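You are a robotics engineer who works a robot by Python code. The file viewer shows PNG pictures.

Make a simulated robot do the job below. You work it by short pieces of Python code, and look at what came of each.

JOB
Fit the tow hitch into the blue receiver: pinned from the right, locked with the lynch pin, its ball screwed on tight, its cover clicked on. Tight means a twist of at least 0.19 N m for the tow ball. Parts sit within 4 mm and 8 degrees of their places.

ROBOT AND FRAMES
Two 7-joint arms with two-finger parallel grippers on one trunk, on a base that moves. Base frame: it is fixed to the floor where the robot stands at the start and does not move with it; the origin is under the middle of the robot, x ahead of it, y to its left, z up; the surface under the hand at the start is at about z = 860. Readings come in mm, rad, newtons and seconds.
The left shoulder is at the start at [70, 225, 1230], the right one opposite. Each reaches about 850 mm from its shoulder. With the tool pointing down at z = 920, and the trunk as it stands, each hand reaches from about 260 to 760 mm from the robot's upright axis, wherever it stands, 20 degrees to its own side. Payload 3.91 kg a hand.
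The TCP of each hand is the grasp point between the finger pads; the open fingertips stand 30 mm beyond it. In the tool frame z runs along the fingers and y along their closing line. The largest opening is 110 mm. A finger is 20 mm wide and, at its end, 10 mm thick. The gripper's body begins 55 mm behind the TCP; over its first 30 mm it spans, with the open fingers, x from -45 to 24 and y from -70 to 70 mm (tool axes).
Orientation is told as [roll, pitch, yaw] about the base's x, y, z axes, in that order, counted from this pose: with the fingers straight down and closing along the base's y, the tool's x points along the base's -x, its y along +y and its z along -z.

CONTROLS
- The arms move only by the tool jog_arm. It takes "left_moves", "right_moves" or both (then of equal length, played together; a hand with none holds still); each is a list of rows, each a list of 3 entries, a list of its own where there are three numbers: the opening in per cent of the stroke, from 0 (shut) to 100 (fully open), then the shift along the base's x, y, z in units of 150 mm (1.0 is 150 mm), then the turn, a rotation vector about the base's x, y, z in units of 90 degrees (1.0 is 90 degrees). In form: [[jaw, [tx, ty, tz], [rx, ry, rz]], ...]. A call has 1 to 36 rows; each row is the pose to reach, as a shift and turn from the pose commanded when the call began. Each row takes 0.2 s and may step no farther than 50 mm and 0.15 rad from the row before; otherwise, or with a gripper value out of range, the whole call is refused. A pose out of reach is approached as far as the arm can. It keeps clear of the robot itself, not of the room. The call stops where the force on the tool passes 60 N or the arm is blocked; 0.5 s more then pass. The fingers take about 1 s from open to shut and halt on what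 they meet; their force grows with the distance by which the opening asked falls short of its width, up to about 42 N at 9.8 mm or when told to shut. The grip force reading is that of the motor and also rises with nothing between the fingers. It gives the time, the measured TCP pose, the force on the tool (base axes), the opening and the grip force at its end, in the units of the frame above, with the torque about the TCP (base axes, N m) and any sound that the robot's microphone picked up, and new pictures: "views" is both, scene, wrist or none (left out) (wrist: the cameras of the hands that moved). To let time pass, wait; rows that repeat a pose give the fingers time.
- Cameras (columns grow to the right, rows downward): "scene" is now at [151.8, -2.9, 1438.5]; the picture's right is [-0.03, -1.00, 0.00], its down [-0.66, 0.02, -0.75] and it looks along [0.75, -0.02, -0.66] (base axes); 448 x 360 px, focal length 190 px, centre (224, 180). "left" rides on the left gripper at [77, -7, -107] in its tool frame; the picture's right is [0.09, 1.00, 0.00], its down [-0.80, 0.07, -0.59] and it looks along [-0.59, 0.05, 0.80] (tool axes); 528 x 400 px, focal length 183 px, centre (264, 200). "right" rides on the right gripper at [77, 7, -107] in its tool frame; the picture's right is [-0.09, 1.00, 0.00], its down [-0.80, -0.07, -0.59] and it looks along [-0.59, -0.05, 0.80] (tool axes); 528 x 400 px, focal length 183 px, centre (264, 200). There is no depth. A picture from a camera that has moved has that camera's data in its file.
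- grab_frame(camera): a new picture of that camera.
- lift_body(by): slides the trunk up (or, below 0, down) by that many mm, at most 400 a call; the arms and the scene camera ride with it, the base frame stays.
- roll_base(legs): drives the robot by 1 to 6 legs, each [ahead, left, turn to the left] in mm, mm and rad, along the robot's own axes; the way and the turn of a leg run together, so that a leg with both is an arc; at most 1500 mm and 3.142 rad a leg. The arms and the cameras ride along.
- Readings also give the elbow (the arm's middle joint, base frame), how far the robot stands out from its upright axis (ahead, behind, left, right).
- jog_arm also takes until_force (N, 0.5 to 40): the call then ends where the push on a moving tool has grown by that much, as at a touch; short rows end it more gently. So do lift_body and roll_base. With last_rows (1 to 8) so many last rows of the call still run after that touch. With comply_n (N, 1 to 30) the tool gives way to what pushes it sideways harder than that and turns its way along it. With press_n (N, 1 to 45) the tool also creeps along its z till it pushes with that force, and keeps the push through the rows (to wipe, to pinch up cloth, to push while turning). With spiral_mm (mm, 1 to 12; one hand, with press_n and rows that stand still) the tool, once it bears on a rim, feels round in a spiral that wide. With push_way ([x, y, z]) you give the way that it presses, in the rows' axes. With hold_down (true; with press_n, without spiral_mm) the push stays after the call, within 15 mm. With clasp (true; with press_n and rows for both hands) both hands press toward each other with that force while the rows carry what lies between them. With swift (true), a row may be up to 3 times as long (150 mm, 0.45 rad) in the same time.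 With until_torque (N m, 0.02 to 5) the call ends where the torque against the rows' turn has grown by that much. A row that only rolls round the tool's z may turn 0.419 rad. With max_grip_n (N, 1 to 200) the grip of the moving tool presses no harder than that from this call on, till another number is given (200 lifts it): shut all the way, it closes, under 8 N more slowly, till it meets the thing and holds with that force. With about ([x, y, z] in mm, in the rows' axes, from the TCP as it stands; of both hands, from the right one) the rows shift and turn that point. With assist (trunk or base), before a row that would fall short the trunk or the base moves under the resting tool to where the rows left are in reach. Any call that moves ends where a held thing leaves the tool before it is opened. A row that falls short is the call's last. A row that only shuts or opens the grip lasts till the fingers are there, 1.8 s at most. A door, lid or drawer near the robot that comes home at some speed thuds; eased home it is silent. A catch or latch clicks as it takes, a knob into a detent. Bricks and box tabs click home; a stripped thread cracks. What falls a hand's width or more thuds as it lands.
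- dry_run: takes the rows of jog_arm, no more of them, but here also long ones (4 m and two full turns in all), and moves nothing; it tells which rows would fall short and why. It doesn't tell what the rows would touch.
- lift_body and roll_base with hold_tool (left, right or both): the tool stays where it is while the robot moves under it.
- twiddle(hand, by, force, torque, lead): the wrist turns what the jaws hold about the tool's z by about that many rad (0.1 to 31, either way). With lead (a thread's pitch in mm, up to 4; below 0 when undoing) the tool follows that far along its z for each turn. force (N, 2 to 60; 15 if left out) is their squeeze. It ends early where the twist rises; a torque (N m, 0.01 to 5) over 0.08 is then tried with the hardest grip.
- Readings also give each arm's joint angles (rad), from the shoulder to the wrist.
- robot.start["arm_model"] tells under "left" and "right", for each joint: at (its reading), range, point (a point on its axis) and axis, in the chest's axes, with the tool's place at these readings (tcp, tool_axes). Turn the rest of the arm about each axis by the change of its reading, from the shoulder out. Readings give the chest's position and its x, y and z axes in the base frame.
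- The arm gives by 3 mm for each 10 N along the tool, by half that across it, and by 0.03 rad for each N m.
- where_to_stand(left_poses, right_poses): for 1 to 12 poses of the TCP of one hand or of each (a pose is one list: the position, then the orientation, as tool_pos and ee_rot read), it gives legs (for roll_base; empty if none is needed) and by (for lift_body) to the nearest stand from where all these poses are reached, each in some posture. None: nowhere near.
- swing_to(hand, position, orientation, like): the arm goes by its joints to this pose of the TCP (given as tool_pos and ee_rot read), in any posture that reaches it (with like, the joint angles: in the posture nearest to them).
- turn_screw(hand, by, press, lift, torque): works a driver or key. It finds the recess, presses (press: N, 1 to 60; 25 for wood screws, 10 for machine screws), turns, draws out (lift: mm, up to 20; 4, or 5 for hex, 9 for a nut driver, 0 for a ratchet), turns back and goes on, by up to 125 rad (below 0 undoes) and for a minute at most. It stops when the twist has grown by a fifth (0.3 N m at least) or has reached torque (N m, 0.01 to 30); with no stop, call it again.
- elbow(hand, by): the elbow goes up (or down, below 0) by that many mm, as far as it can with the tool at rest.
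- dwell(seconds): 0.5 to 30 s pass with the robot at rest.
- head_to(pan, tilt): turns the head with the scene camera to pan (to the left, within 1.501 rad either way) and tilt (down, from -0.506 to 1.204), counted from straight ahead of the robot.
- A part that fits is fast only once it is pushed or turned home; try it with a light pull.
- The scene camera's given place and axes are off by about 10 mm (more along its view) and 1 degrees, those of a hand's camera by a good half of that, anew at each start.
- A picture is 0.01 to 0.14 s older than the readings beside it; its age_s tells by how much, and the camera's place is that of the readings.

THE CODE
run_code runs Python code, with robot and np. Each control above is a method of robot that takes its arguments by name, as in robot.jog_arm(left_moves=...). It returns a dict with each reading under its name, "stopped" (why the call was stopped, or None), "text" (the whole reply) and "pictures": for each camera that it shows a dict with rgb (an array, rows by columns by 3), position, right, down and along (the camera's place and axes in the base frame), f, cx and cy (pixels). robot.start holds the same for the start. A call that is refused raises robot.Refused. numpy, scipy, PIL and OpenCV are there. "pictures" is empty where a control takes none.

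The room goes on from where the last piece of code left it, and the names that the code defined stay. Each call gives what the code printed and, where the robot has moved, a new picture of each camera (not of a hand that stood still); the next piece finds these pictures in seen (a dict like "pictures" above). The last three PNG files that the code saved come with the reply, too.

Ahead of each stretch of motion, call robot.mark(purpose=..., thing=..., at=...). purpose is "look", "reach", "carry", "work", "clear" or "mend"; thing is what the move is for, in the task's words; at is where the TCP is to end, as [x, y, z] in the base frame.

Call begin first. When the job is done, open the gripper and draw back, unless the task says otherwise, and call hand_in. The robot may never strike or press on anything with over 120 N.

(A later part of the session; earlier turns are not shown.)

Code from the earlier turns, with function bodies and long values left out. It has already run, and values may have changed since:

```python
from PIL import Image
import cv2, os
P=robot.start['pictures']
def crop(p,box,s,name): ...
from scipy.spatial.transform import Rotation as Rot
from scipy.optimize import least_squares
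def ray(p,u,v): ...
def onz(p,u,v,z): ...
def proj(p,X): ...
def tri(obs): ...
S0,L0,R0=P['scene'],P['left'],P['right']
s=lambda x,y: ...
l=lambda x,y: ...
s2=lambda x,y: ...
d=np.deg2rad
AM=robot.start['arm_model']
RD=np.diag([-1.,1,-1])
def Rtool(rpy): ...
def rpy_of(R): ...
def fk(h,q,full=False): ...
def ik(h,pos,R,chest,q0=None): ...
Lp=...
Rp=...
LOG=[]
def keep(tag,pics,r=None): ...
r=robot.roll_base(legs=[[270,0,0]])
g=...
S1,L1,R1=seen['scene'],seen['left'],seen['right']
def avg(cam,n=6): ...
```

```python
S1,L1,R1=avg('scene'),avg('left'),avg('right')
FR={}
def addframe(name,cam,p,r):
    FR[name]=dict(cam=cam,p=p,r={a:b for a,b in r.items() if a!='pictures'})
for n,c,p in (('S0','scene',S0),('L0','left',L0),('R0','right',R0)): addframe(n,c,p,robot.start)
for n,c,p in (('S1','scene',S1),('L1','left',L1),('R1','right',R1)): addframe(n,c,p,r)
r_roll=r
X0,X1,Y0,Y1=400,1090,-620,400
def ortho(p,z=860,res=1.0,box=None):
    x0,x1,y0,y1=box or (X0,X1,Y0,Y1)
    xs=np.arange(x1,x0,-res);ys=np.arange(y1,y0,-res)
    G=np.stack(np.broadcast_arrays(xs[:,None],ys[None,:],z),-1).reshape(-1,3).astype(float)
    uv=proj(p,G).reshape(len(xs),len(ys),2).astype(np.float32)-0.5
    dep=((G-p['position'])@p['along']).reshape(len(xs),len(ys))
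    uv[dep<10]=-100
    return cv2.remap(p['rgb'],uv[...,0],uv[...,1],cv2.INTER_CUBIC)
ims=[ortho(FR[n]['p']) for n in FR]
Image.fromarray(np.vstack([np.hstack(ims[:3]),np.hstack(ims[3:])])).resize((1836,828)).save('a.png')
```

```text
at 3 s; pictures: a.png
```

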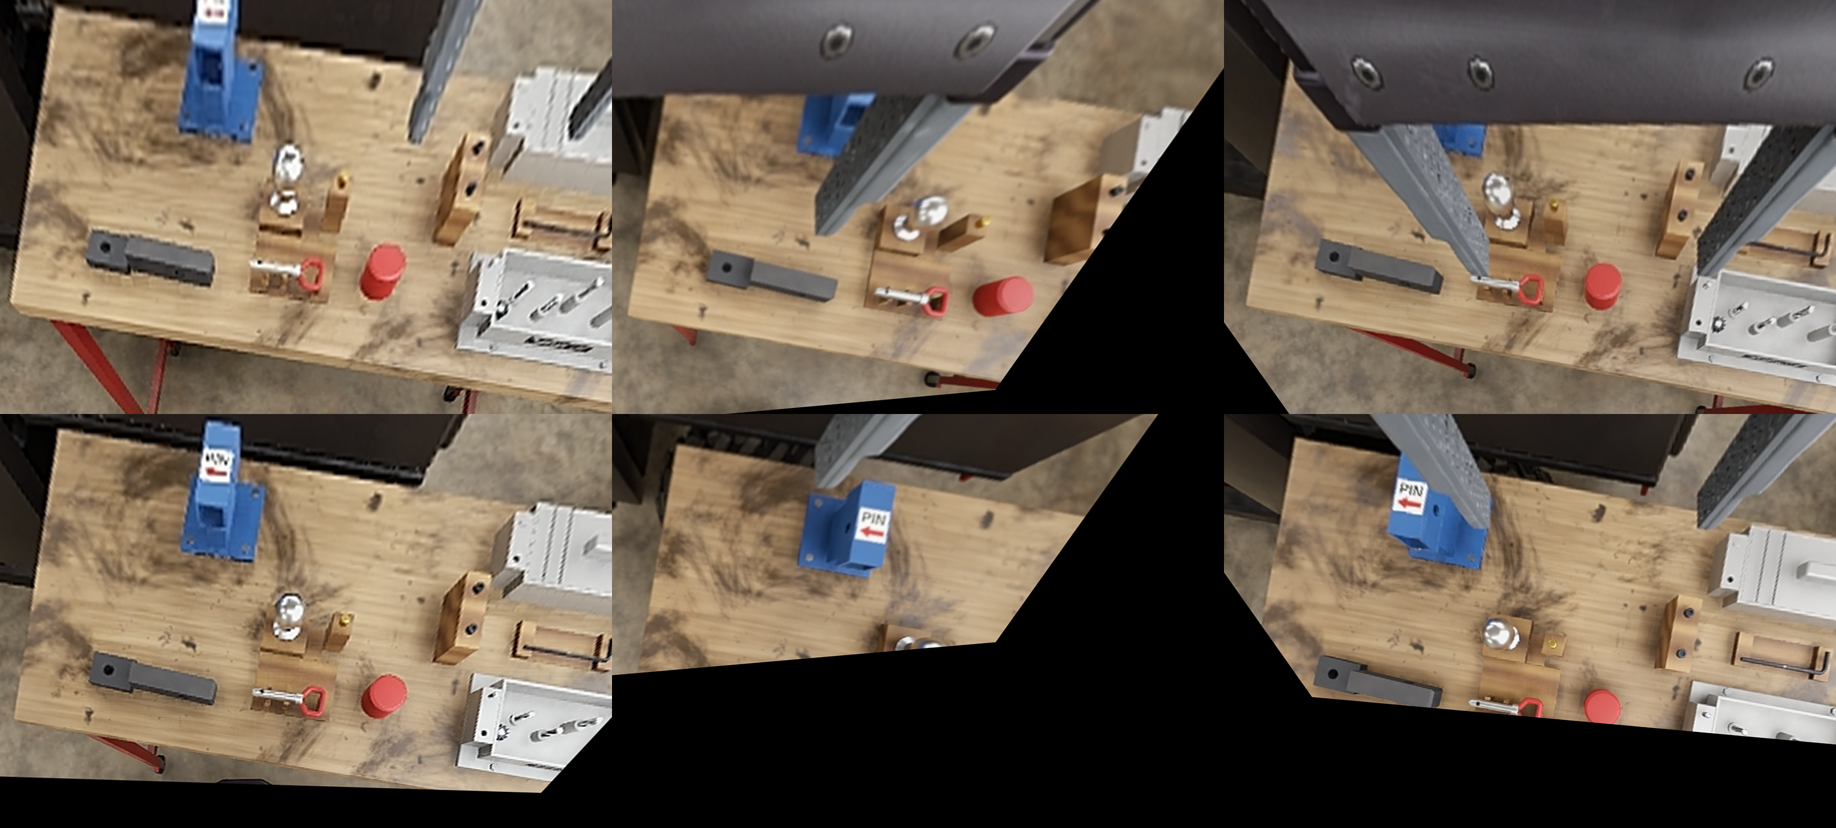

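```python
src='''
import numpy as np, cv2
from scipy.optimize import least_squares
from scipy import ndimage as ndi
CAMS=['scene','left','right']
def apply(p,m,dfr=None):
    C=np.stack([p['right'],p['down'],p['along']],1); U,_,Vt=np.linalg.svd(C); C=U@Vt
    pos=np.array(p['position'],float)+C@m[:3]
    C=C@cv2.Rodrigues(np.array(m[3:6])*1e-3)[0]
    if dfr is not None:
        pos=pos+dfr[:3]; C=cv2.Rodrigues(np.array(dfr[3:6])*1e-3)[0]@C
    q=dict(p); q.update(position=pos,right=C[:,0],down=C[:,1],along=C[:,2],f=p['f']*(1+m[6]*1e-3))
    return q
def cal(n):
    f=FR[n]; return apply(f['p'],CAL['m'][f['cam']],CAL['d'].get(n))
def onzv(p,uv,z):
    uv=np.atleast_2d(uv)
    D=p['along']+np.outer((uv[:,0]-p['cx'])/p['f'],p['right'])+np.outer((uv[:,1]-p['cy'])/p['f'],p['down'])
    return p['position']+D*((z-p['position'][2])/D[:,2])[:,None]
def toolcam(c,m=None):
    return apply(NOM[c],CAL['m'][c] if m is None else m)
def BA(verbose=True,sp=0.6,sr=1.5,sf=1.0,sz=10.,z0=860.):
    names=list(FR); pn=list(PTS)
    for k in pn:
        if k not in CAL['X']: CAL['X'][k]=tri([(cal(n),*uv) for n,uv in PTS[k].items()])[0]
    x0=np.r_[np.concatenate([CAL['m'][c] for c in CAMS]),CAL['z'],np.concatenate([CAL['d'].get(n,np.zeros(6)) for n in names]),np.concatenate([CAL['X'][k] for k in pn])]
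    def unpack(x):
        m={c:x[7*i:7*i+7] for i,c in enumerate(CAMS)}; z=x[21]
        dd={n:x[22+6*i:28+6*i] for i,n in enumerate(names)}; o=22+6*len(names)
        X={k:x[o+3*i:o+3*i+3] for i,k in enumerate(pn)}
        return m,z,dd,X
    rob=lambda e:np.sign(e)*np.sqrt(4*np.log1p(e*e/4))
    byf={n:([i for i,k in enumerate(pn) if n in PTS[k]],np.array([PTS[k][n] for k in pn if n in PTS[k]])) for n in names}
    def res(x,parts=False):
        m,z,dd,X=unpack(x); C={n:apply(FR[n]['p'],m[FR[n]['cam']],dd[n]) for n in names}; out={}
        out['prior']=np.r_[m['scene']/[7,7,10,14,14,14,sf],m['left']/[4,4,6,9,9,9,sf],m['right']/[4,4,6,9,9,9,sf],(z-z0)/sz]
        out['fr']=np.concatenate([dd[n]/([sp]*3+[sr]*3) for n in names])
        XA=np.array([X[k] for k in pn])
        out['pts']=rob(np.concatenate([((proj(C[n],XA[ix])-uv)/0.5).ravel() for n,(ix,uv) in byf.items() if len(ix)]))
        out['onz']=np.array([(X[k][2]-z)/0.2 for k in pn if k.startswith('t_')])
        out['fing']=np.concatenate([((proj(toolcam(c,m[c]),Xf)-uv)/sg).ravel() for c,Xf,uv,sg in FING])
        if MATCH: out['match']=rob(np.concatenate([((proj(C[b],onzv(C[a],ua,z))-ub)/0.5).ravel() for (a,b),(ua,ub) in MATCH.items()]))*0.6
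        if 'EXTRA' in globals() and EXTRA: out['extra']=np.concatenate([np.atleast_1d(e(m,z,C,X)) for e in EXTRA])
        return out if parts else np.concatenate(list(out.values()))
    o=least_squares(res,x0,method='lm',max_nfev=15*len(x0))
    m,z,dd,X=unpack(o.x); CAL.update(m=m,z=z,d=dd,X=X)
    sd=np.sqrt(np.diag(np.linalg.inv(o.jac.T@o.jac))); sm,szz,_,sX=unpack(sd); CAL['sX']=sX
    if verbose:
        for c in CAMS: print(c,m[c],'+-',sm[c])
        print('table z',round(z,2),'+-',round(szz,2),{k:(len(v),round(float(np.sqrt(np.mean(v**2))),2)) for k,v in res(o.x,True).items()})
def woodmask(im):
    f=cv2.GaussianBlur(im,(0,0),1.0).astype(float)+1
    return (f[...,0]/f[...,2]>1.25)&(f[...,0]/f[...,1]<1.5)&(f[...,0]/f[...,1]>1.05)&(f[...,0]>45)
def tablemask(p,box,res):
    x0,x1,y0,y1=box; H,W=len(np.arange(x1,x0,-res)),len(np.arange(y1,y0,-res))
    px=lambda Q:np.stack([(y1-Q[:,1])/res,(x1-Q[:,0])/res],1).round().astype(np.int32)
    M=np.zeros((H,W),np.uint8); cv2.fillPoly(M,[px(TABLE)],1)
    for poly,zl,zh in OBST:
        Q=np.array([[*q,zz] for q in poly for zz in (zl,min(zh,p['position'][2]-25))],float)
        o=p['position']; Q=o+(Q-o)*((CAL['z']-o[2])/(Q[:,2]-o[2]))[:,None]
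        cv2.fillPoly(M,[cv2.convexHull(px(Q))],0)
    return M>0
def automatch(pairs,res=1.5,hw=14,sr=6,thr=0.75):
    box=(X0,X1,Y0,Y1); O={}
    for n in set(sum(map(list,pairs),[])):
        p=cal(n); q=dict(p)
        sc=(p['position'][2]-CAL['z'])/p['f']
        if sc<2.0: q['rgb']=cv2.GaussianBlur(p['rgb'],(0,0),0.9/sc)
        im=ortho(q,CAL['z'],res,box); M=woodmask(im)&tablemask(p,box,res); M=ndi.binary_closing(M,iterations=2); M=ndi.binary_erosion(M,iterations=3)
        g=np.log(im.astype(np.float32).mean(2)+10); Mf=M.astype(np.float32)
        bl=lambda s:cv2.GaussianBlur(g*Mf,(0,0),s)/(cv2.GaussianBlur(Mf,(0,0),s)+1e-4)
        O[n]=(p,(bl(1.2)-bl(5))*Mf,M)
    for a,b in pairs:
        pa,ga,Ma=O[a]; pb,gb,Mb=O[b]
        M=ndi.minimum_filter(Ma&Mb,2*hw+1,mode='constant'); e=hw+sr+1; M[:e]=M[-e:]=0; M[:,:e]=0; M[:,-e:]=0
        c=cv2.goodFeaturesToTrack(ga,60,0.01,14,mask=M.astype(np.uint8),blockSize=13) if M.any() else None
        A=[];B=[]
        for j,i in ([] if c is None else c[:,0].astype(int)):
            R=cv2.matchTemplate(gb[i-hw-sr:i+hw+sr+1,j-hw-sr:j+hw+sr+1],ga[i-hw:i+hw+1,j-hw:j+hw+1],cv2.TM_CCOEFF_NORMED)
            u,v=np.unravel_index(R.argmax(),R.shape)
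            if R.max()<thr or min(u,v)==0 or max(u,v)==2*sr: continue
            gr=np.array([R[u+1,v]-R[u-1,v],R[u,v+1]-R[u,v-1]])/2; hxy=(R[u+1,v+1]+R[u-1,v-1]-R[u+1,v-1]-R[u-1,v+1])/4
            Hs=np.array([[R[u+1,v]+R[u-1,v]-2*R[u,v],hxy],[hxy,R[u,v+1]+R[u,v-1]-2*R[u,v]]])
            if np.linalg.eigvalsh(Hs).max()>-0.03: continue
            du,dv=-np.linalg.solve(Hs,gr)
            A.append([X1-i*res,Y1-j*res,CAL['z']]); B.append([X1-(i+u+du-sr)*res,Y1-(j+v+dv-sr)*res,CAL['z']])
        MATCH.pop((a,b),None)
        if len(A)>=3: MATCH[(a,b)]=(proj(pa,np.array(A)),proj(pb,np.array(B)))
    print({a+'-'+b:len(MATCH[(a,b)][0]) for a,b in pairs if (a,b) in MATCH})
'''
exec(src)
import itertools
# nominal mounts in the tool frame
def nom(sg):
    al=np.array([-0.592,0.0532*sg,0.804]);al/=np.linalg.norm(al)
    ri=np.array([0.0895*sg,0.996,0]);ri-=al*(ri@al);ri/=np.linalg.norm(ri)
    return dict(position=np.array([77.,-7*sg,-107]),right=ri,down=np.cross(al,ri),along=al,f=183.3,cx=264.,cy=200.)
NOM=dict(left=nom(1),right=nom(-1))
for n,f in FR.items():
    if f['cam']!='scene':
        c=f['cam'];R=Rtool(f['r'][c+'_ee_rot']);print(n,R.T@(f['p']['position']-f['r'][c+'_tool_pos']),1000*R.T@f['p']['along'],1000*R.T@f['p']['right'])
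CAL=dict(m={c:np.zeros(7) for c in CAMS},z=860.,d={},X={})
MATCH={};PTS={};EXTRA=[]
names=['S0','L0','R0','S1','L1','R1']
def mos(x,y):
    n=names[int(x//612)+3*int(y//414)]
    return n,proj(FR[n]['p'],[X1-(y%414)/0.6,Y1-(x%612)/0.6,860])[0]
for k,v in dict(t_A=[(179,226),(803,242),(1410,236),(182,649),(1410,651)],t_B=[(374,80),(375,502),(987,519),(1599,513)],t_C=[(86,299),(700,315),(1313,304),(89,716)],t_D=[(419,181),(1031,202),(1641,194),(419,607),(1643,608)]).items():
    PTS[k]=dict(mos(*q) for q in v)
def mk(n,x0,y0,s): return lambda x,y:(n,np.array([x0+x/s,y0+y/s]))
s1=mk('S1',185,172,16);l1=mk('L1',125,75,11);r1=mk('R1',320,132,12);s0=mk('S0',140,125,7);l0=mk('L0',0,60,4);r0=mk('R0',190,130,5)
PTS.update(lab_nr=dict([s1(478,388),l1(153,403),r1(591,478)]),lab_nl=dict([s1(286,367),l1(413,465),r1(806,493)]),lab_fl=dict([s1(325,233),l1(420,716),r1(702,696)]),lab_fr=dict([s1(500,248),l1(186,658),r1(499,679)]),
  top_nl=dict([l1(412,281),r1(906,339)]),top_fl=dict([s1(343,126),l1(445,896)]),top_fr=dict([s1(540,143),l1(203,836)]),
  lynch=dict([s0(818,397),l0(350,374),r0(486,375)]),ball=dict([s0(677,375),l0(500,409),r0(637,394)]),pinhole=dict([s0(613,563),l0(549,206),r0(720,180)]),hole=dict([s0(169,540),l0(1004,316),r0(1167,203)]))
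FT=np.array([[10,-55,30],[-10,-55,30],[10,55,30],[-10,55,30.]])
FING=[('left',FT,np.array([(376,98),(391,188),(941,143),(911,221)])/4+[100,130],1.5),('right',FT,np.array([(318,153),(343,220),(833,109),(821,185)])/4+[120,140],1.5)]
for c,X,uv,_ in FING: print(c,(proj(toolcam(c),X)-uv).ravel())
BA()
for k,v in CAL['X'].items(): print(k,v,CAL['sX'][k])
for c,X,uv,_ in FING: print(c,(proj(toolcam(c),X)-uv).ravel())
Image.fromarray(ortho(cal('S1'),CAL['z'])).save('a.png')
```

```text
L0 [  77.     -8.61 -107.69] [-591.4    54.3   804.55] [ 89.  996.1  -1.8]
R0 [  78.72    6.83 -107.24] [-594.26  -53.51  802.56] [-87.61 996.19   1.52]
L1 [  76.42   -7.46 -108.09] [-592.52   52.98  803.78] [ 87.79 996.13  -1.04]
R1 [  76.26    7.58 -108.79] [-592.38  -52.64  803.98] [-87.21 996.27   0.95]
left [ 3.04  6.62  2.21  5.47 -4.51  6.33 -3.79  6.64]
right [-2.24 -6.17 -1.71 -3.11  2.71 -6.13  2.79 -3.78]
scene [  5.21   3.43   0.54 -15.94   1.39   5.75   0.08] +- [3.86 4.46 2.78 6.45 5.5  4.43 1.  ]
left [ 0.28  3.3   7.7  -4.99 -7.03  2.36  0.1 ] +- [0.9  1.1  1.47 6.03 3.87 3.74 1.  ]
right [ 0.72 -3.29 -6.82  0.65 -1.54 -2.93 -0.18] +- [1.07 1.12 1.67 5.3  4.41 3.33 1.  ]
table z 861.64 +- 2.92 {'prior': (22, 0.6), 'fr': (36, 0.24), 'pts': (96, 0.79), 'onz': (4, 0.06), 'fing': (16, 0.4)}
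t_A [688.11  91.29 861.66] [2.05 1.66 2.92]
t_B [ 920.23 -224.16  861.62] [2.68 2.17 2.92]
t_C [574.82 250.83 861.64] [2.04 1.9  2.92]
t_D [ 759.46 -298.    861.64] [2.46 2.26 2.92]
lab_nr [855.21  10.17 965.78] [1.74 1.32 2.36]
lab_nl [862.06  49.1  964.63] [1.76 1.3  2.5 ]
lab_fl [902.84  41.57 966.45] [1.87 1.37 2.59]
lab_fr [895.85   3.57 966.59] [1.85 1.39 2.47]
top_nl [833.97  56.19 965.14] [1.68 1.28 2.47]
top_fl [935.51  39.27 969.11] [2.54 1.99 3.77]
top_fr [929.31  -4.42 965.79] [2.43 2.17 3.57]
lynch [ 692.29 -155.34  926.63] [2.35 1.67 2.73]
ball [706.23 -76.33 930.86] [2.22 1.51 2.69]
pinhole [602.88 -36.07 893.66] [1.99 1.4  2.72]
hole [648.41 208.19 870.88] [2.34 1.69 3.71]
left [ 0.25 -0.54 -0.03 -0.13  0.13 -0.51  0.25  1.29]
right [ 0.19 -1.26  0.24  0.67 -0.71 -0.2  -0.29  0.86]
at 3 s; pictures: a.png
```

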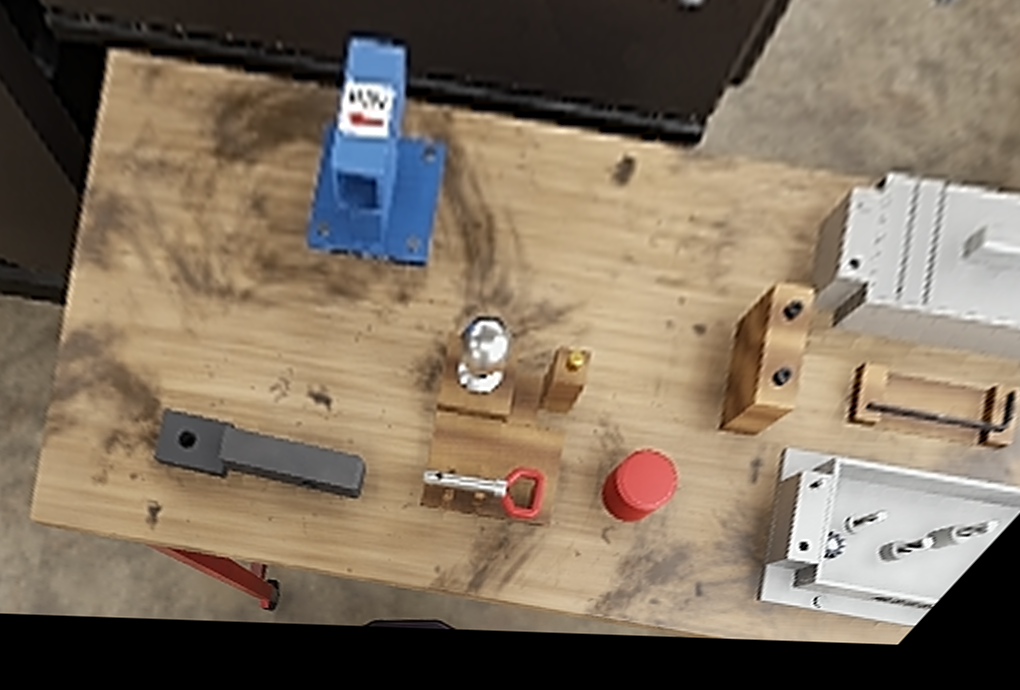

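```python
w=lambda pts:[(X1-y,Y1-x) for x,y in pts]
TABLE=np.array(w([(112,58),(810,178),(720,330),(715,440),(760,440),(750,620),(38,514)]),float)
OBST=[(w([(305,250),(428,268),(447,140),(325,120)]),860,870),([(833,60),(824,10),(928,-8),(937,42)],860,968),
 (w([(418,508),(550,530),(582,345),(447,335)]),860,875),([(685,-55),(728,-55),(728,-98),(685,-98)],860,950),([(675,-135),(712,-135),(712,-172),(675,-172)],860,932),([(565,-20),(615,-20),(615,-145),(565,-145)],860,900),
 ([(565,-198),(622,-198),(622,-258),(565,-258)],860,910),(w([(152,462),(360,500),(368,462),(163,405)]),860,890),([(655,-318),(760,-332),(760,-365),(655,-355)],860,930),([(760,-410),(880,-430),(880,-650),(480,-650),(480,-360),(640,-380)],860,905)]
for it in range(2):
    automatch(list(itertools.combinations(FR,2)))
    BA()
for k,v in CAL['X'].items(): print(k,v,CAL['sX'][k])
print(CAL['d'])
crop(S1,(125,255,215,305),13,'a.png')
crop(R1,(380,0,525,65),9,'b.png')
crop(R1,(210,0,380,120),8,'c.png')
```

```text
{'S0-L0': 36, 'S0-R0': 21, 'S0-S1': 49, 'S0-L1': 45, 'S0-R1': 42, 'L0-R0': 14, 'L0-S1': 45, 'L0-L1': 36, 'L0-R1': 36, 'R0-S1': 26, 'R0-L1': 14, 'R0-R1': 21, 'S1-L1': 55, 'S1-R1': 56, 'L1-R1': 55}
scene [  0.34   4.42   3.83 -14.92   6.47   9.4    0.35] +- [1.68 1.47 1.56 1.91 2.51 1.84 0.96]
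left [-0.23  3.38  7.21 -4.94 -1.93  1.66 -0.07] +- [0.65 0.72 1.28 2.48 2.02 2.02 0.98]
right [-0.7  -3.52 -6.21 -0.89  4.37 -2.98 -0.03] +- [0.73 0.73 1.37 2.07 2.11 2.01 0.97]
table z 857.73 +- 1.55 {'prior': (22, 0.58), 'fr': (36, 0.18), 'pts': (96, 0.91), 'onz': (4, 0.11), 'fing': (16, 0.42), 'match': (1102, 0.13)}
{'S0-L0': 35, 'S0-R0': 19, 'S0-S1': 49, 'S0-L1': 42, 'S0-R1': 38, 'L0-R0': 13, 'L0-S1': 48, 'L0-L1': 40, 'L0-R1': 40, 'R0-S1': 24, 'R0-L1': 17, 'R0-R1': 20, 'S1-L1': 57, 'S1-R1': 56, 'L1-R1': 56}
scene [  0.39   4.66   3.84 -14.65   6.47   9.42   0.34] +- [1.72 1.49 1.56 1.94 2.55 1.85 0.96]
left [-0.2   3.42  7.25 -4.69 -2.04  1.56 -0.05] +- [0.65 0.72 1.28 2.43 2.02 2.02 0.98]
right [-0.71 -3.52 -6.27 -0.86  4.37 -2.95 -0.03] +- [0.73 0.73 1.38 2.07 2.11 2.01 0.97]
table z 857.77 +- 1.55 {'prior': (22, 0.58), 'fr': (36, 0.19), 'pts': (96, 0.91), 'onz': (4, 0.11), 'fing': (16, 0.42), 'match': (1108, 0.12)}
t_A [688.25  94.25 857.8 ] [1.3  0.97 1.56]
t_B [ 922.34 -223.88  857.76] [1.7  1.38 1.56]
t_C [577.47 250.03 857.77] [1.35 1.43 1.56]
t_D [ 761.84 -298.44  857.78] [1.51 1.33 1.56]
lab_nr [855.63  11.41 964.66] [1.25 0.94 1.72]
lab_nl [862.33  50.41 963.75] [1.29 0.93 1.76]
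lab_fl [903.24  42.99 965.5 ] [1.39 0.99 1.78]
lab_fr [896.42   4.89 965.36] [1.36 1.   1.76]
top_nl [834.09  57.49 964.28] [1.2  0.91 1.74]
top_fl [936.59  40.13 966.73] [2.09 1.63 3.04]
top_fr [930.37  -3.59 963.44] [2.   1.83 2.99]
lynch [ 693.25 -153.74  926.08] [1.61 1.31 2.05]
ball [707.09 -74.65 930.91] [1.55 1.12 2.04]
pinhole [603.61 -34.48 893.99] [1.26 1.03 2.07]
hole [648.13 209.42 873.09] [1.51 1.26 2.36]
{'S0': array([ 0.  , -0.07, -0.07, -0.16,  0.13, -0.17]), 'L0': array([ 0.21,  0.13,  0.04, -0.21, -0.69, -0.29]), 'R0': array([ 0.15, -0.03,  0.01, -0.05, -0.17, -0.18]), 'S1': array([-0.01,  0.07,  0.03,  0.2 ,  0.04,  0.04]), 'L1': array([-0.13,  0.08, -0.03,  0.34,  0.58,  0.44]), 'R1': array([-0.22, -0.17,  0.03, -0.14,  0.12,  0.28])}
at 3 s; pictures: a.png, b.png, c.png
```

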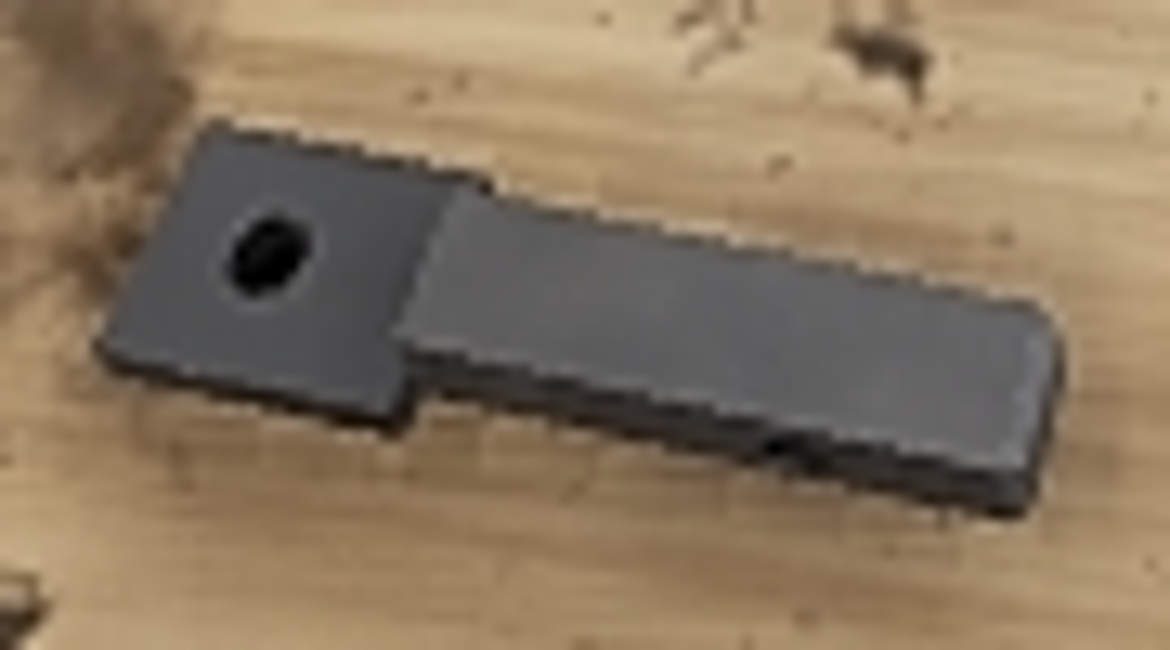

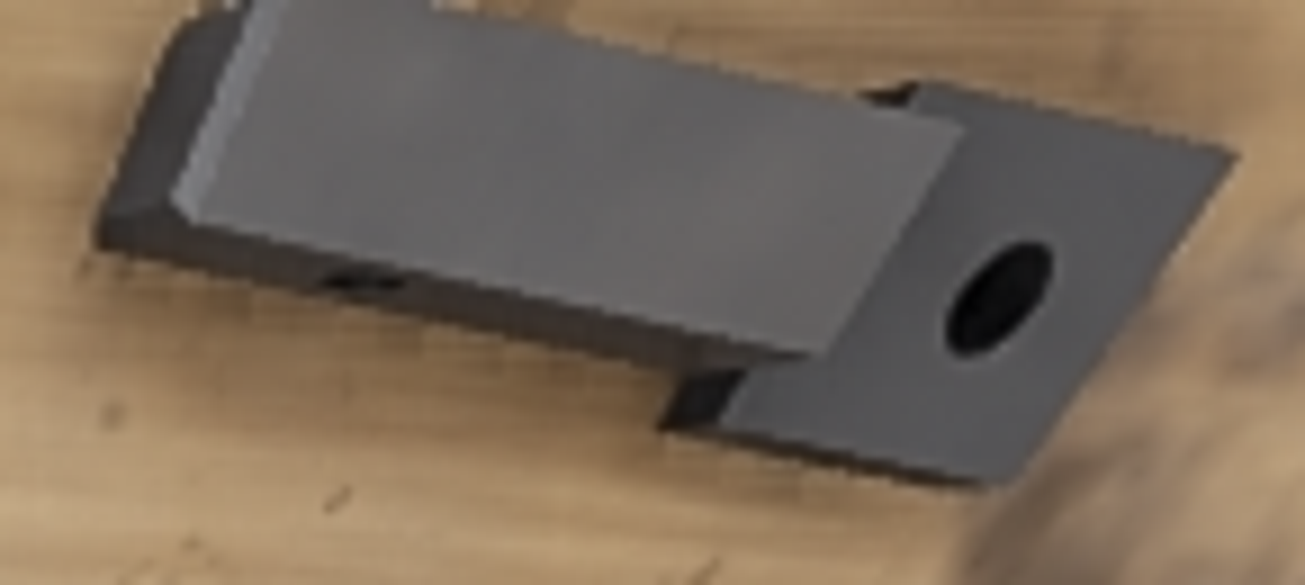

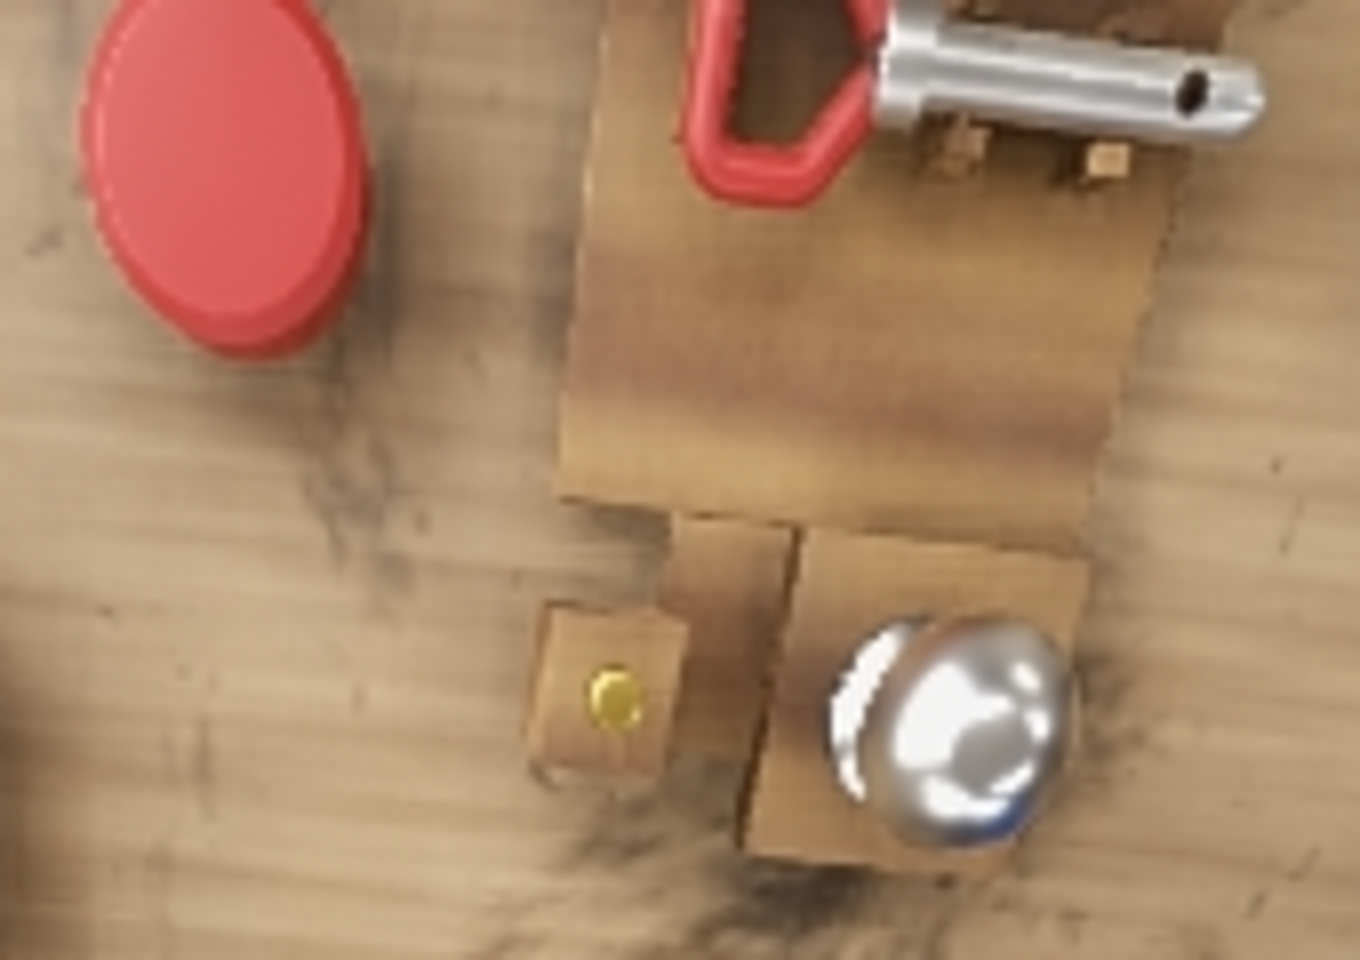

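```python
BA(sz=1.5,verbose=True)
def T(*obs):
    X,e=tri([(cal(n),*uv) for n,uv in obs]); return X,e
sb=mk('S1',125,255,13);rb=mk('R1',380,0,9);rc=mk('R1',210,0,8)
B=dict(hole=T(sb(267,255),rb(999,298),l0(1004,316),r0(1167,203)),
 tn=T(sb(97,340),rb(1238,152),l0(1058,291),r0(1244,167)),tf=T(sb(205,120),rb(1012,487),l0(1034,364),r0(1187,250)),
 t2n=T(sb(385,412),rb(922,80),l0(955,257)),t2f=T(sb(492,178),rb(718,425)),
 s0n=T(sb(392,340),rb(966,127),r0(1136,181),l0(940,277)),s0f=T(sb(455,190),rb(822,356),r0(1098,233),l0(933,330)),
 s1f=T(sb(1040,303),rb(192,221),l0(707,258)),s1n=T(sb(1012,474),l0(708,205),r0(884,143)),
 tipf=T(rb(171,195),sb(1058,325),l0(699,251)))
for k,v in B.items(): print(k,*v)
Rr=dict(top_nr=T(l1(117,203),s1(258,480)),
 )
for n,uv in [l1(117,203),l1(412,281),l1(445,896),l1(203,836),r1(906,339),r1(645,322),s1(343,126),s1(540,143)]:
    print(n,onz(cal(n),*uv,965.5))
def overlay(n,box,s,lines,name=None,pts=()):
    p=cal(n) if isinstance(n,str) else n
    im=Image.fromarray(p['rgb']).crop(box); im=np.array(im.resize((im.width*s,im.height*s),Image.BICUBIC))
    for L in lines:
        uv=(proj(p,np.array(L,float))-box[:2])*s
        cv2.polylines(im,[(uv*16).round().astype(np.int32)],False,(0,255,0),1,cv2.LINE_AA,4)
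    for X in pts:
        uv=(proj(p,X)[0]-box[:2])*s; cv2.drawMarker(im,tuple(int(v) for v in uv.round()),(255,0,255),cv2.MARKER_CROSS,10,1)
    if name: Image.fromarray(im).save(name)
    return im
for k,v in CAL['X'].items(): print(k,v)
```

```text
scene [  0.39   4.09   3.45 -14.86   6.43   9.46   0.36] +- [1.72 1.38 1.52 1.93 2.55 1.85 0.96]
left [-0.22  3.58  6.68 -4.48 -2.21  1.55 -0.1 ] +- [0.65 0.7  1.16 2.42 2.02 2.02 0.98]
right [-0.69 -3.4  -6.84 -0.86  4.59 -2.87 -0.06] +- [0.73 0.72 1.27 2.07 2.1  2.01 0.97]
table z 858.91 +- 1.08 {'prior': (22, 0.59), 'fr': (36, 0.23), 'pts': (96, 0.91), 'onz': (4, 0.11), 'fing': (16, 0.43), 'match': (1108, 0.12)}
hole [647.93 209.53 874.45] [[0.2, 0.2], [-0.2, -0.1], [0.1, 0.2], [0.2, 0.1]]
tn [630.63 240.84 874.4 ] [[0.1, 0.7], [-0.6, 0.3], [0.0, 0.4], [0.5, 0.3]]
tf [677.51 230.42 875.52] [[0.3, 0.2], [0.6, -0.9], [0.3, 0.7], [-0.2, 0.0]]
t2n [615.88 178.52 872.3 ] [[-0.2, 0.2], [-0.2, 0.7], [-0.3, -0.2]]
t2f [663.05 164.66 875.14] [[-0.1, -0.2], [-0.2, -0.2]]
s0n [623.47 173.1  891.36] [[0.2, -0.0], [-0.2, -0.4], [0.2, -0.1], [0.1, 0.3]]
s0f [654.47 167.89 888.61] [[-0.1, 0.0], [-0.3, 0.1], [0.1, 0.1], [-0.1, -0.1]]
s1f [625.03  41.31 888.73] [[-0.1, 0.4], [-0.1, 0.3], [-0.2, 0.3]]
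s1n [596.16  46.19 884.54] [[-0.1, -0.4], [-0.0, -0.6], [-0.2, 0.2]]
tipf [621.29  37.21 887.54] [[0.1, 0.5], [-0.0, 0.3], [-0.2, -0.0]]
L1 [826.33  15.24 965.5 ]
L1 [833.41  57.69 965.5 ]
L1 [937.08  38.93 965.5 ]
L1 [928.9   -2.47 965.5 ]
R1 [833.65  57.3  965.5 ]
R1 [826.86  13.3  965.5 ]
S1 [938.13  40.45 965.5 ]
S1 [930.41  -4.31 965.5 ]
t_A [687.86  94.18 858.95]
t_B [ 921.67 -223.6   858.91]
t_C [577.16 249.84 858.92]
t_D [ 761.35 -298.09  858.93]
lab_nr [855.12  11.43 965.6 ]
lab_nl [861.81  50.4  964.69]
lab_fl [902.68  42.99 966.43]
lab_fr [895.87   4.92 966.3 ]
top_nl [833.59  57.47 965.21]
top_fl [935.99  40.13 967.67]
top_fr [929.78  -3.54 964.39]
lynch [ 692.88 -153.59  927.07]
ball [706.72 -74.56 931.89]
pinhole [603.33 -34.42 894.98]
hole [647.8  209.29 874.16]
at 3 s; pictures: none, as the robot has not moved
```

```python
from scipy.interpolate import PchipInterpolator
ST={'r':r_roll}
def cur(h): return np.array(ST['r'][h+'_tool_pos'],float),Rtool(ST['r'][h+'_ee_rot'])
def path(h,wps,jaw0,vmax=42.,wmax=0.135,n=None,start=None):
    """wps: list of (pos, rotvec from the start pose, jaw). Smooth rows."""
    p0=cur(h)[0] if start is None else start
    K=np.array([np.r_[0,0,0,0,0,0,jaw0]]+[np.r_[np.array(p)-p0,rv,j] for p,rv,j in wps],float)
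    dK=np.diff(K,axis=0); t=np.r_[0,np.cumsum(np.maximum(np.maximum(np.linalg.norm(dK[:,:3],axis=1)/vmax,np.linalg.norm(dK[:,3:6],axis=1)/wmax),1e-3))]
    f=PchipInterpolator(t/t[-1],K); s=np.linspace(0,1,2001); D=np.diff(f(s),axis=0)
    c=np.r_[0,np.cumsum(np.maximum(np.linalg.norm(D[:,:3],axis=1)/vmax,np.linalg.norm(D[:,3:6],axis=1)/wmax)+1e-9)]
    n=n or int(np.ceil(c[-1]+2))
    v=np.array([min(1,(i+1)/3,(n-i)/3) for i in range(n)]); u=np.cumsum(v)/v.sum()
    Q=f(np.interp(u*c[-1],c,s))
    return [row(q[6],q[:3],q[3:6]) for q in Q]
def row(j,t=(0,0,0),rv=(0,0,0)): return [float(np.clip(j,0,100)),[float(a)/150 for a in t],[float(a)/(np.pi/2) for a in rv]]
def turn_to(h,rpy,sign=0):
    rv=Rot.from_matrix(Rtool(rpy)@cur(h)[1].T).as_rotvec()
    if sign and rv[2]*sign<0:
        a=np.linalg.norm(rv); rv=rv/a*(a-2*np.pi)
    return rv
def show(r,hs=('left','right')):
    skip=('trunk travel','robot x','stands out','chest axes','head pan')
    for ln in r['text'].split('\n'):
        if ln.startswith(skip) or '_elbow' in ln: continue
        if ln.startswith(('left_','right_')) and not ln.startswith(tuple(hs)): continue
        print(ln)
    print('stopped:',r['stopped'])
def jog(**k):
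    r=robot.jog_arm(**k); ST['r']=r; show(r,[h for h in ('left','right') if h+'_moves' in k]); return r
def snap(tag,cams,n=4):
    for c in cams: addframe(c[0].upper()+tag,c,avg(c,n),ST['r'])
uv2=lambda a:np.array([np.cos(d(a)),np.sin(d(a)),0])
barH=np.array([647.9,209.5,874.5]); baryaw=-103.0
G=barH+uv2(baryaw)*(40+16); G[2]=893
print(G)
rv=turn_to('left',[0,0,d(baryaw)])
rows=path('left',[(G+[12,5,130],rv*0.88,62),(G+[0,0,55],rv,55)],100)
print(len(rows)); print(robot.dry_run(left_moves=rows)['text'])
p0=cur('left')[0]
print(robot.dry_run(left_moves=[row(55,G+[0,0,55]-p0,rv),row(55,G-p0,rv),row(55,G+[0,0,100]-p0,rv),row(55,np.array([695,58,962])-p0,turn_to('left',[0,0,d(-9.6)])),row(55,np.array([815,38,962])-p0,turn_to('left',[0,0,d(-9.6)]))])['text'])
```

```text
[635.3  154.94 893.  ]
16
every row is in reach
every row is in reach
at 3 s; pictures: scene
```

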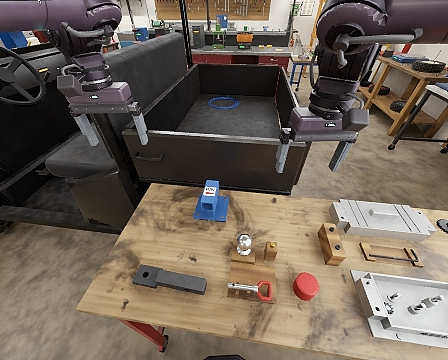

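```python
robot.mark(purpose='reach',thing='tow hitch',at=G.tolist())
r=jog(left_moves=rows)
snap('2',['left','scene'])
print(G+[0,0,55],d(baryaw))
crop(FR['L2']['p'],(130,0,400,260),4,'a.png')
```

```text
time: 7.0
left_tool_pos: [631.3, 155.7, 949.0]
left_ee_rot: [-0.003, -0.004, -1.794]
left_contact_force: [-0.2, 0.1, -0.1]
left_wrist_torque: [-0.01, -0.01, 0.02]
left_finger_gap: 61.0
left_grasp_force: 0.0
left_joint angles: [2.101, 0.689, -2.225, 2.253, -1.091, 0.134, 1.241]
left joints allow a turn about the tool's z of: [4.363, -1.745]
chest position: [273.1, -0.4, 1230.1]
stopped: None
[635.3  154.94 948.  ] -1.7976891295541595
at 7 s; pictures: scene, left, a.png
```

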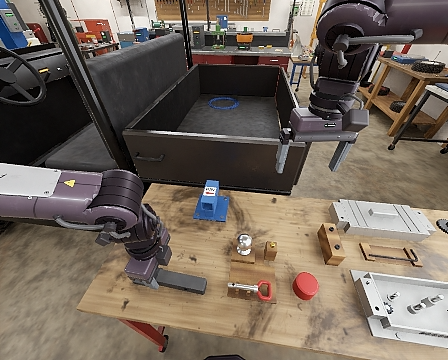

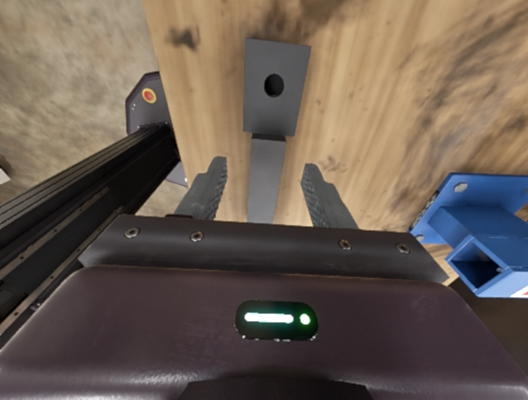

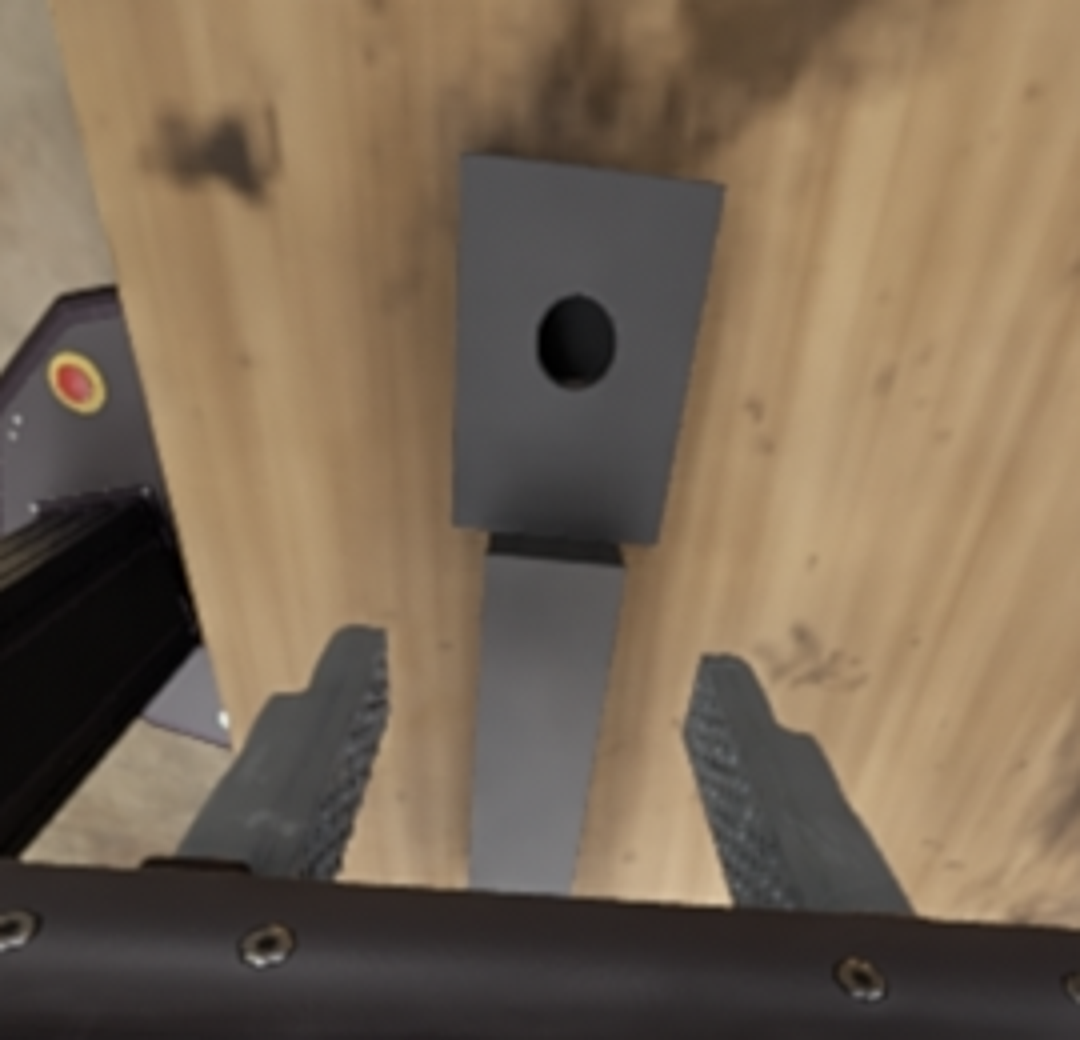

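```python
l2=mk('L2',130,0,4)
PTS['hole']=dict([sb(267,255),rb(999,298),l0(1004,316),r0(1167,203),l2(576.5,341)])
FING.append(('left',FT*[1,61/110,1],np.array([(385,628),(390,712),(702,655),(683,737)])/4+[130,0],1.5))
del FR['S2']
automatch([('L2',n) for n in ('L0','L1','R1','S1','R0')]); BA(sz=1.5)
automatch([('L2',n) for n in ('L0','L1','R1','S1','R0')]); BA(sz=1.5)
print(CAL['d']['L2'],CAL['X']['hole'])
zt=CAL['z']
for k,uv,z in [('tn',(462,153),15),('tf',(724,184),15),('t2n',(453,526),15),('t2f',(658,545),15),('s0n',(486,554),30),('s0f',(625,567),30),('en',(469,886),30),('ef',(573,895),30),('bn',(489,534),15),('bf',(619,545),15),('hl',(537,343),15),('hr',(616,340),15)]:
    print(k,onz(cal('L2'),*l2(*uv)[1],zt+z))
crop(FR['L2']['p'],(400,165,528,305),8,'a.png')
```

```text
{'L2-L0': 6, 'L2-L1': 10, 'L2-R1': 11, 'L2-S1': 7}
scene [  1.     4.29   3.24 -14.91   5.94   8.86   0.37] +- [1.66 1.34 1.35 1.9  2.46 1.78 0.96]
left [-0.68  3.56  6.25 -3.65 -1.13  0.85 -0.1 ] +- [0.47 0.55 0.92 2.09 1.79 1.88 0.97]
right [-0.93 -3.43 -6.96 -0.73  4.91 -3.59 -0.16] +- [0.71 0.72 1.17 2.   2.03 1.91 0.97]
table z 859.04 +- 0.93 {'prior': (22, 0.58), 'fr': (42, 0.27), 'pts': (100, 0.9), 'onz': (4, 0.11), 'fing': (24, 0.51), 'match': (1176, 0.12)}
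{'L2-L0': 5, 'L2-L1': 8, 'L2-R1': 8, 'L2-S1': 8}
scene [  0.97   4.29   3.24 -14.9    5.99   8.88   0.37] +- [1.66 1.34 1.35 1.9  2.46 1.78 0.96]
left [-0.66  3.55  6.28 -3.68 -1.25  0.83 -0.1 ] +- [0.47 0.55 0.93 2.13 1.8  1.89 0.97]
right [-0.91 -3.41 -6.98 -0.7   4.84 -3.57 -0.16] +- [0.71 0.72 1.17 2.01 2.03 1.91 0.97]
table z 859.04 +- 0.93 {'prior': (22, 0.58), 'fr': (42, 0.27), 'pts': (100, 0.9), 'onz': (4, 0.11), 'fing': (24, 0.51), 'match': (1166, 0.12)}
[ 0.11  0.34  0.18  0.28 -0.32  0.57] [647.57 209.3  874.51]
tn [629.86 241.48 874.04]
tf [677.74 230.46 874.04]
t2n [614.54 175.81 874.04]
t2f [662.96 164.66 874.04]
s0n [622.93 172.93 889.04]
s0f [653.63 165.78 889.04]
en [599.67  73.01 889.04]
ef [631.01  64.95 889.04]
bn [622.75 172.79 874.04]
bf [653.58 165.94 874.04]
hl [639.52 210.04 874.04]
hr [655.88 208.33 874.04]
at 7 s; pictures: a.png
```

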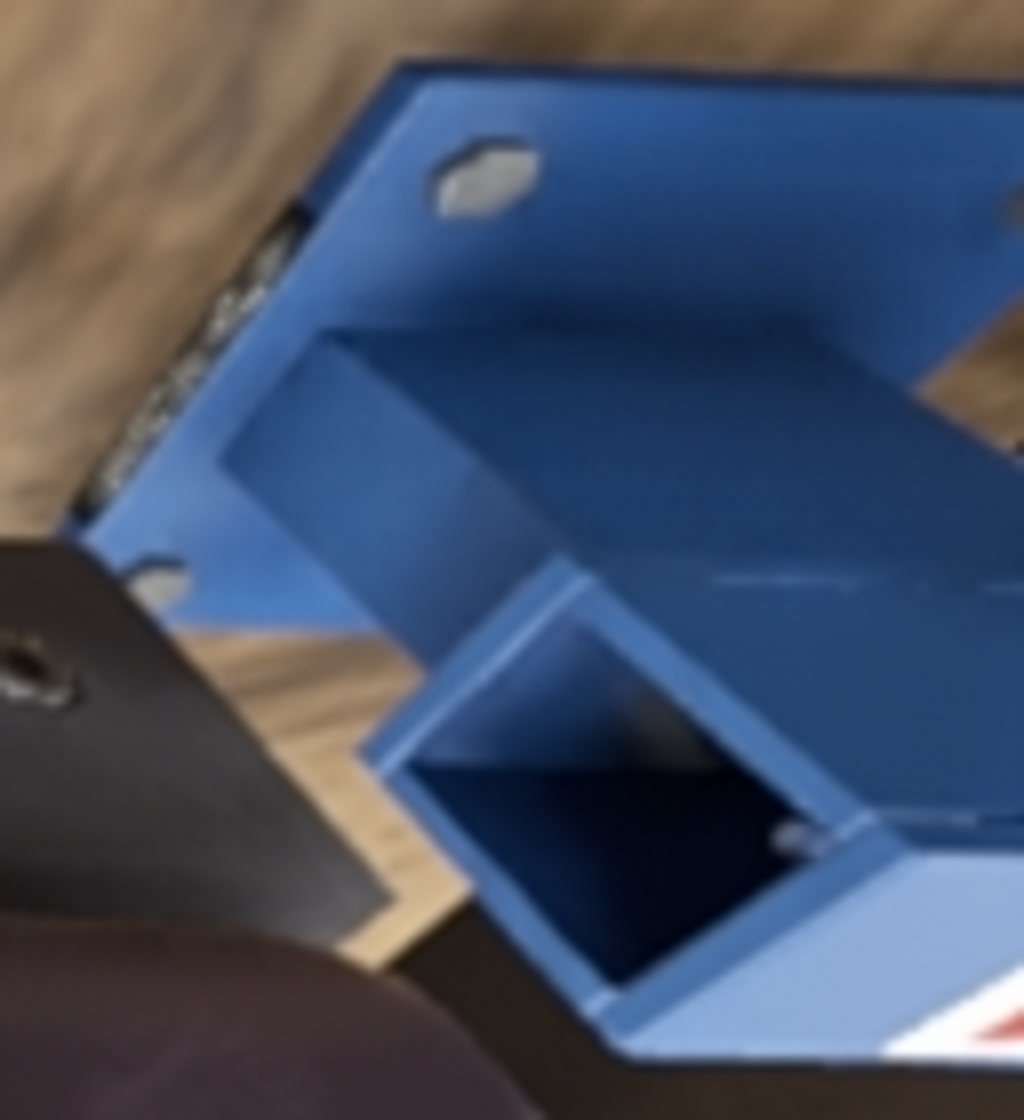

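```python
l2r=mk('L2',400,165,8)
def onplane(p,u,v,P0,nrm):
    o,dr=ray(p,u,v); return o+dr*((P0-o)@nrm)/(dr@nrm)
def Rz(a): return Rot.from_euler('z',d(a)).as_matrix()
RECOBS=[('o',0,1,1,l2r(915,852)),('o',0,-1,1,l2r(627,1060)),('o',0,1,-1,l2r(562,553)),('o',0,-1,-1,l2r(357,757)),('i',0,1,-1,l2r(572,612)),('i',0,-1,-1,l2r(405,764)),('i',0,-1,1,l2r(617,990)),('i',0,1,1,l2r(826,843)),
 ('o',0,-1,1,l1(117,203)),('o',0,1,1,l1(412,281)),('o',1,1,1,l1(445,896)),('o',1,-1,1,l1(200,838)),('o',0,1,1,r1(906,339)),('o',0,-1,1,r1(645,322)),('o',1,1,1,s1(343,126)),('o',1,-1,1,s1(540,143)),('i',0,-1,-1,r1(590,240)),('i',0,1,1,r1(858,326)),('i',0,-1,1,r1(664,308)),('i',0,-1,1,l1(160,206)),('i',0,1,1,l1(395,265))]
def fitrec():
    def f(x):
        R=Rz(x[3]);return np.concatenate([proj(cal(n),x[:3]+R@[a*x[6],b*x[4 if t=='o' else 5],c*x[4 if t=='o' else 5]])[0]-uv for t,a,b,c,(n,uv) in RECOBS])
    o=least_squares(f,[830,35,944,-9.6,22,17,105]); print('rec',o.x,np.sqrt(np.mean(o.fun**2))); return o.x
REC=fitrec(); RR=Rz(REC[3])
for (n,uv),sg in ((r1(478,517),-1),(l1(480,562),1)):
    print(RR.T@(onplane(cal(n),*uv,REC[:3]+RR[:,1]*sg*REC[4],RR[:,1])-REC[:3]))
baryaw=-102.87;RB=Rz(baryaw);B0=np.array([638.2,169.4,CAL['z']+15.7])
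for (n,uv),sg in ((rb(365,280),1),(mk('S0',150,190,18)(790,360),-1),(sb(795,450),-1),(r0(965,143),-1)):
    print('bar hole',RB.T@(onplane(cal(n),*uv,B0+RB[:,1]*sg*15.7,RB[:,1])-B0))
for n,uv in (rb(192,221),l0(707,258),sb(1040,303)): print('chamfer start',RB.T@(onz(cal(n),*uv,CAL['z']+31.4)-B0))
for n,uv in (rb(171,195),l0(699,251),sb(1058,325)): print('tip',RB.T@(onz(cal(n),*uv,CAL['z']+29)-B0))
print('ballhole',RB.T@(CAL['X']['hole']-B0))
```

```text
rec [829.2   35.13 944.22  -9.43  21.32  16.13 105.07] 0.43124906658434575
[ 49.51 -21.32  -1.2 ]
[49.71 21.32 -0.75]
bar hole [84.83 15.7   2.98]
bar hole [ 83.36 -15.7   -0.16]
bar hole [ 84.1  -15.7    0.36]
bar hole [ 80.93 -15.7   -2.57]
chamfer start [129.26  15.32  15.7 ]
chamfer start [127.47  14.11  15.7 ]
chamfer start [128.73  15.84  15.7 ]
tip [133.83  12.14  13.3 ]
tip [132.73  12.51  13.3 ]
tip [133.12  13.16  13.3 ]
ballhole [-40.98   0.25  -0.23]
at 7 s; pictures: none, as the robot has not moved
```

```python
def Cm(p): return np.stack([p['right'],p['down'],p['along']],1)
def toolpose(n):
    p=cal(n);t=toolcam(FR[n]['cam']);R=Cm(p)@Cm(t).T
    return p['position']-R@t['position'],R
pc,Rc=toolpose('L2'); print(pc,rpy_of(Rc)*1000,cur('left')[0])
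pnow=(2*pc+cur('left')[0])/3
G=B0+RB[:,0]*15.5; G[2]=CAL['z']+34
rv=Rot.from_matrix(Rtool([0,0,d(baryaw)])@Rc.T).as_rotvec(); print(G,rv*1000)
D=G-pnow
rows=[row(55,D*[0.6,0.6,0.25],rv*0.6),row(52,D*[1,1,0.65],rv),row(48,D*[1,1,0.92],rv),row(45,D,rv),row(45,D,rv),row(0,D,rv),row(0,D,rv),row(0,D,rv)]
r=jog(left_moves=rows)
snap('3',['left'])
crop(FR['L3']['p'],(130,0,400,260),4,'a.png')
```

```text
[632.92 154.89 949.86] [   -3.23    -3.86 -1795.78] [631.3 155.7 949. ]
[634.75 154.29 893.04] [ 3.04 -4.01  0.37]
time: 9.6
left_tool_pos: [633.4, 154.1, 892.3]
left_ee_rot: [0.003, 0.0, -1.8]
left_contact_force: [-1.5, 0.0, 1.8]
left_mean force: [-0.53, 0.24, 0.67]
left_wrist_torque: [0.06, 0.07, -0.16]
left_finger_gap: 32.0
left_grasp_force: 42.4
left_joint angles: [1.888, 0.679, -2.206, 2.169, -1.077, -0.033, 1.176]
left joints allow a turn about the tool's z of: [4.189, -1.92]
chest position: [272.8, -0.4, 1230.3]
stopped: None
at 10 s; pictures: scene, left, a.png
```

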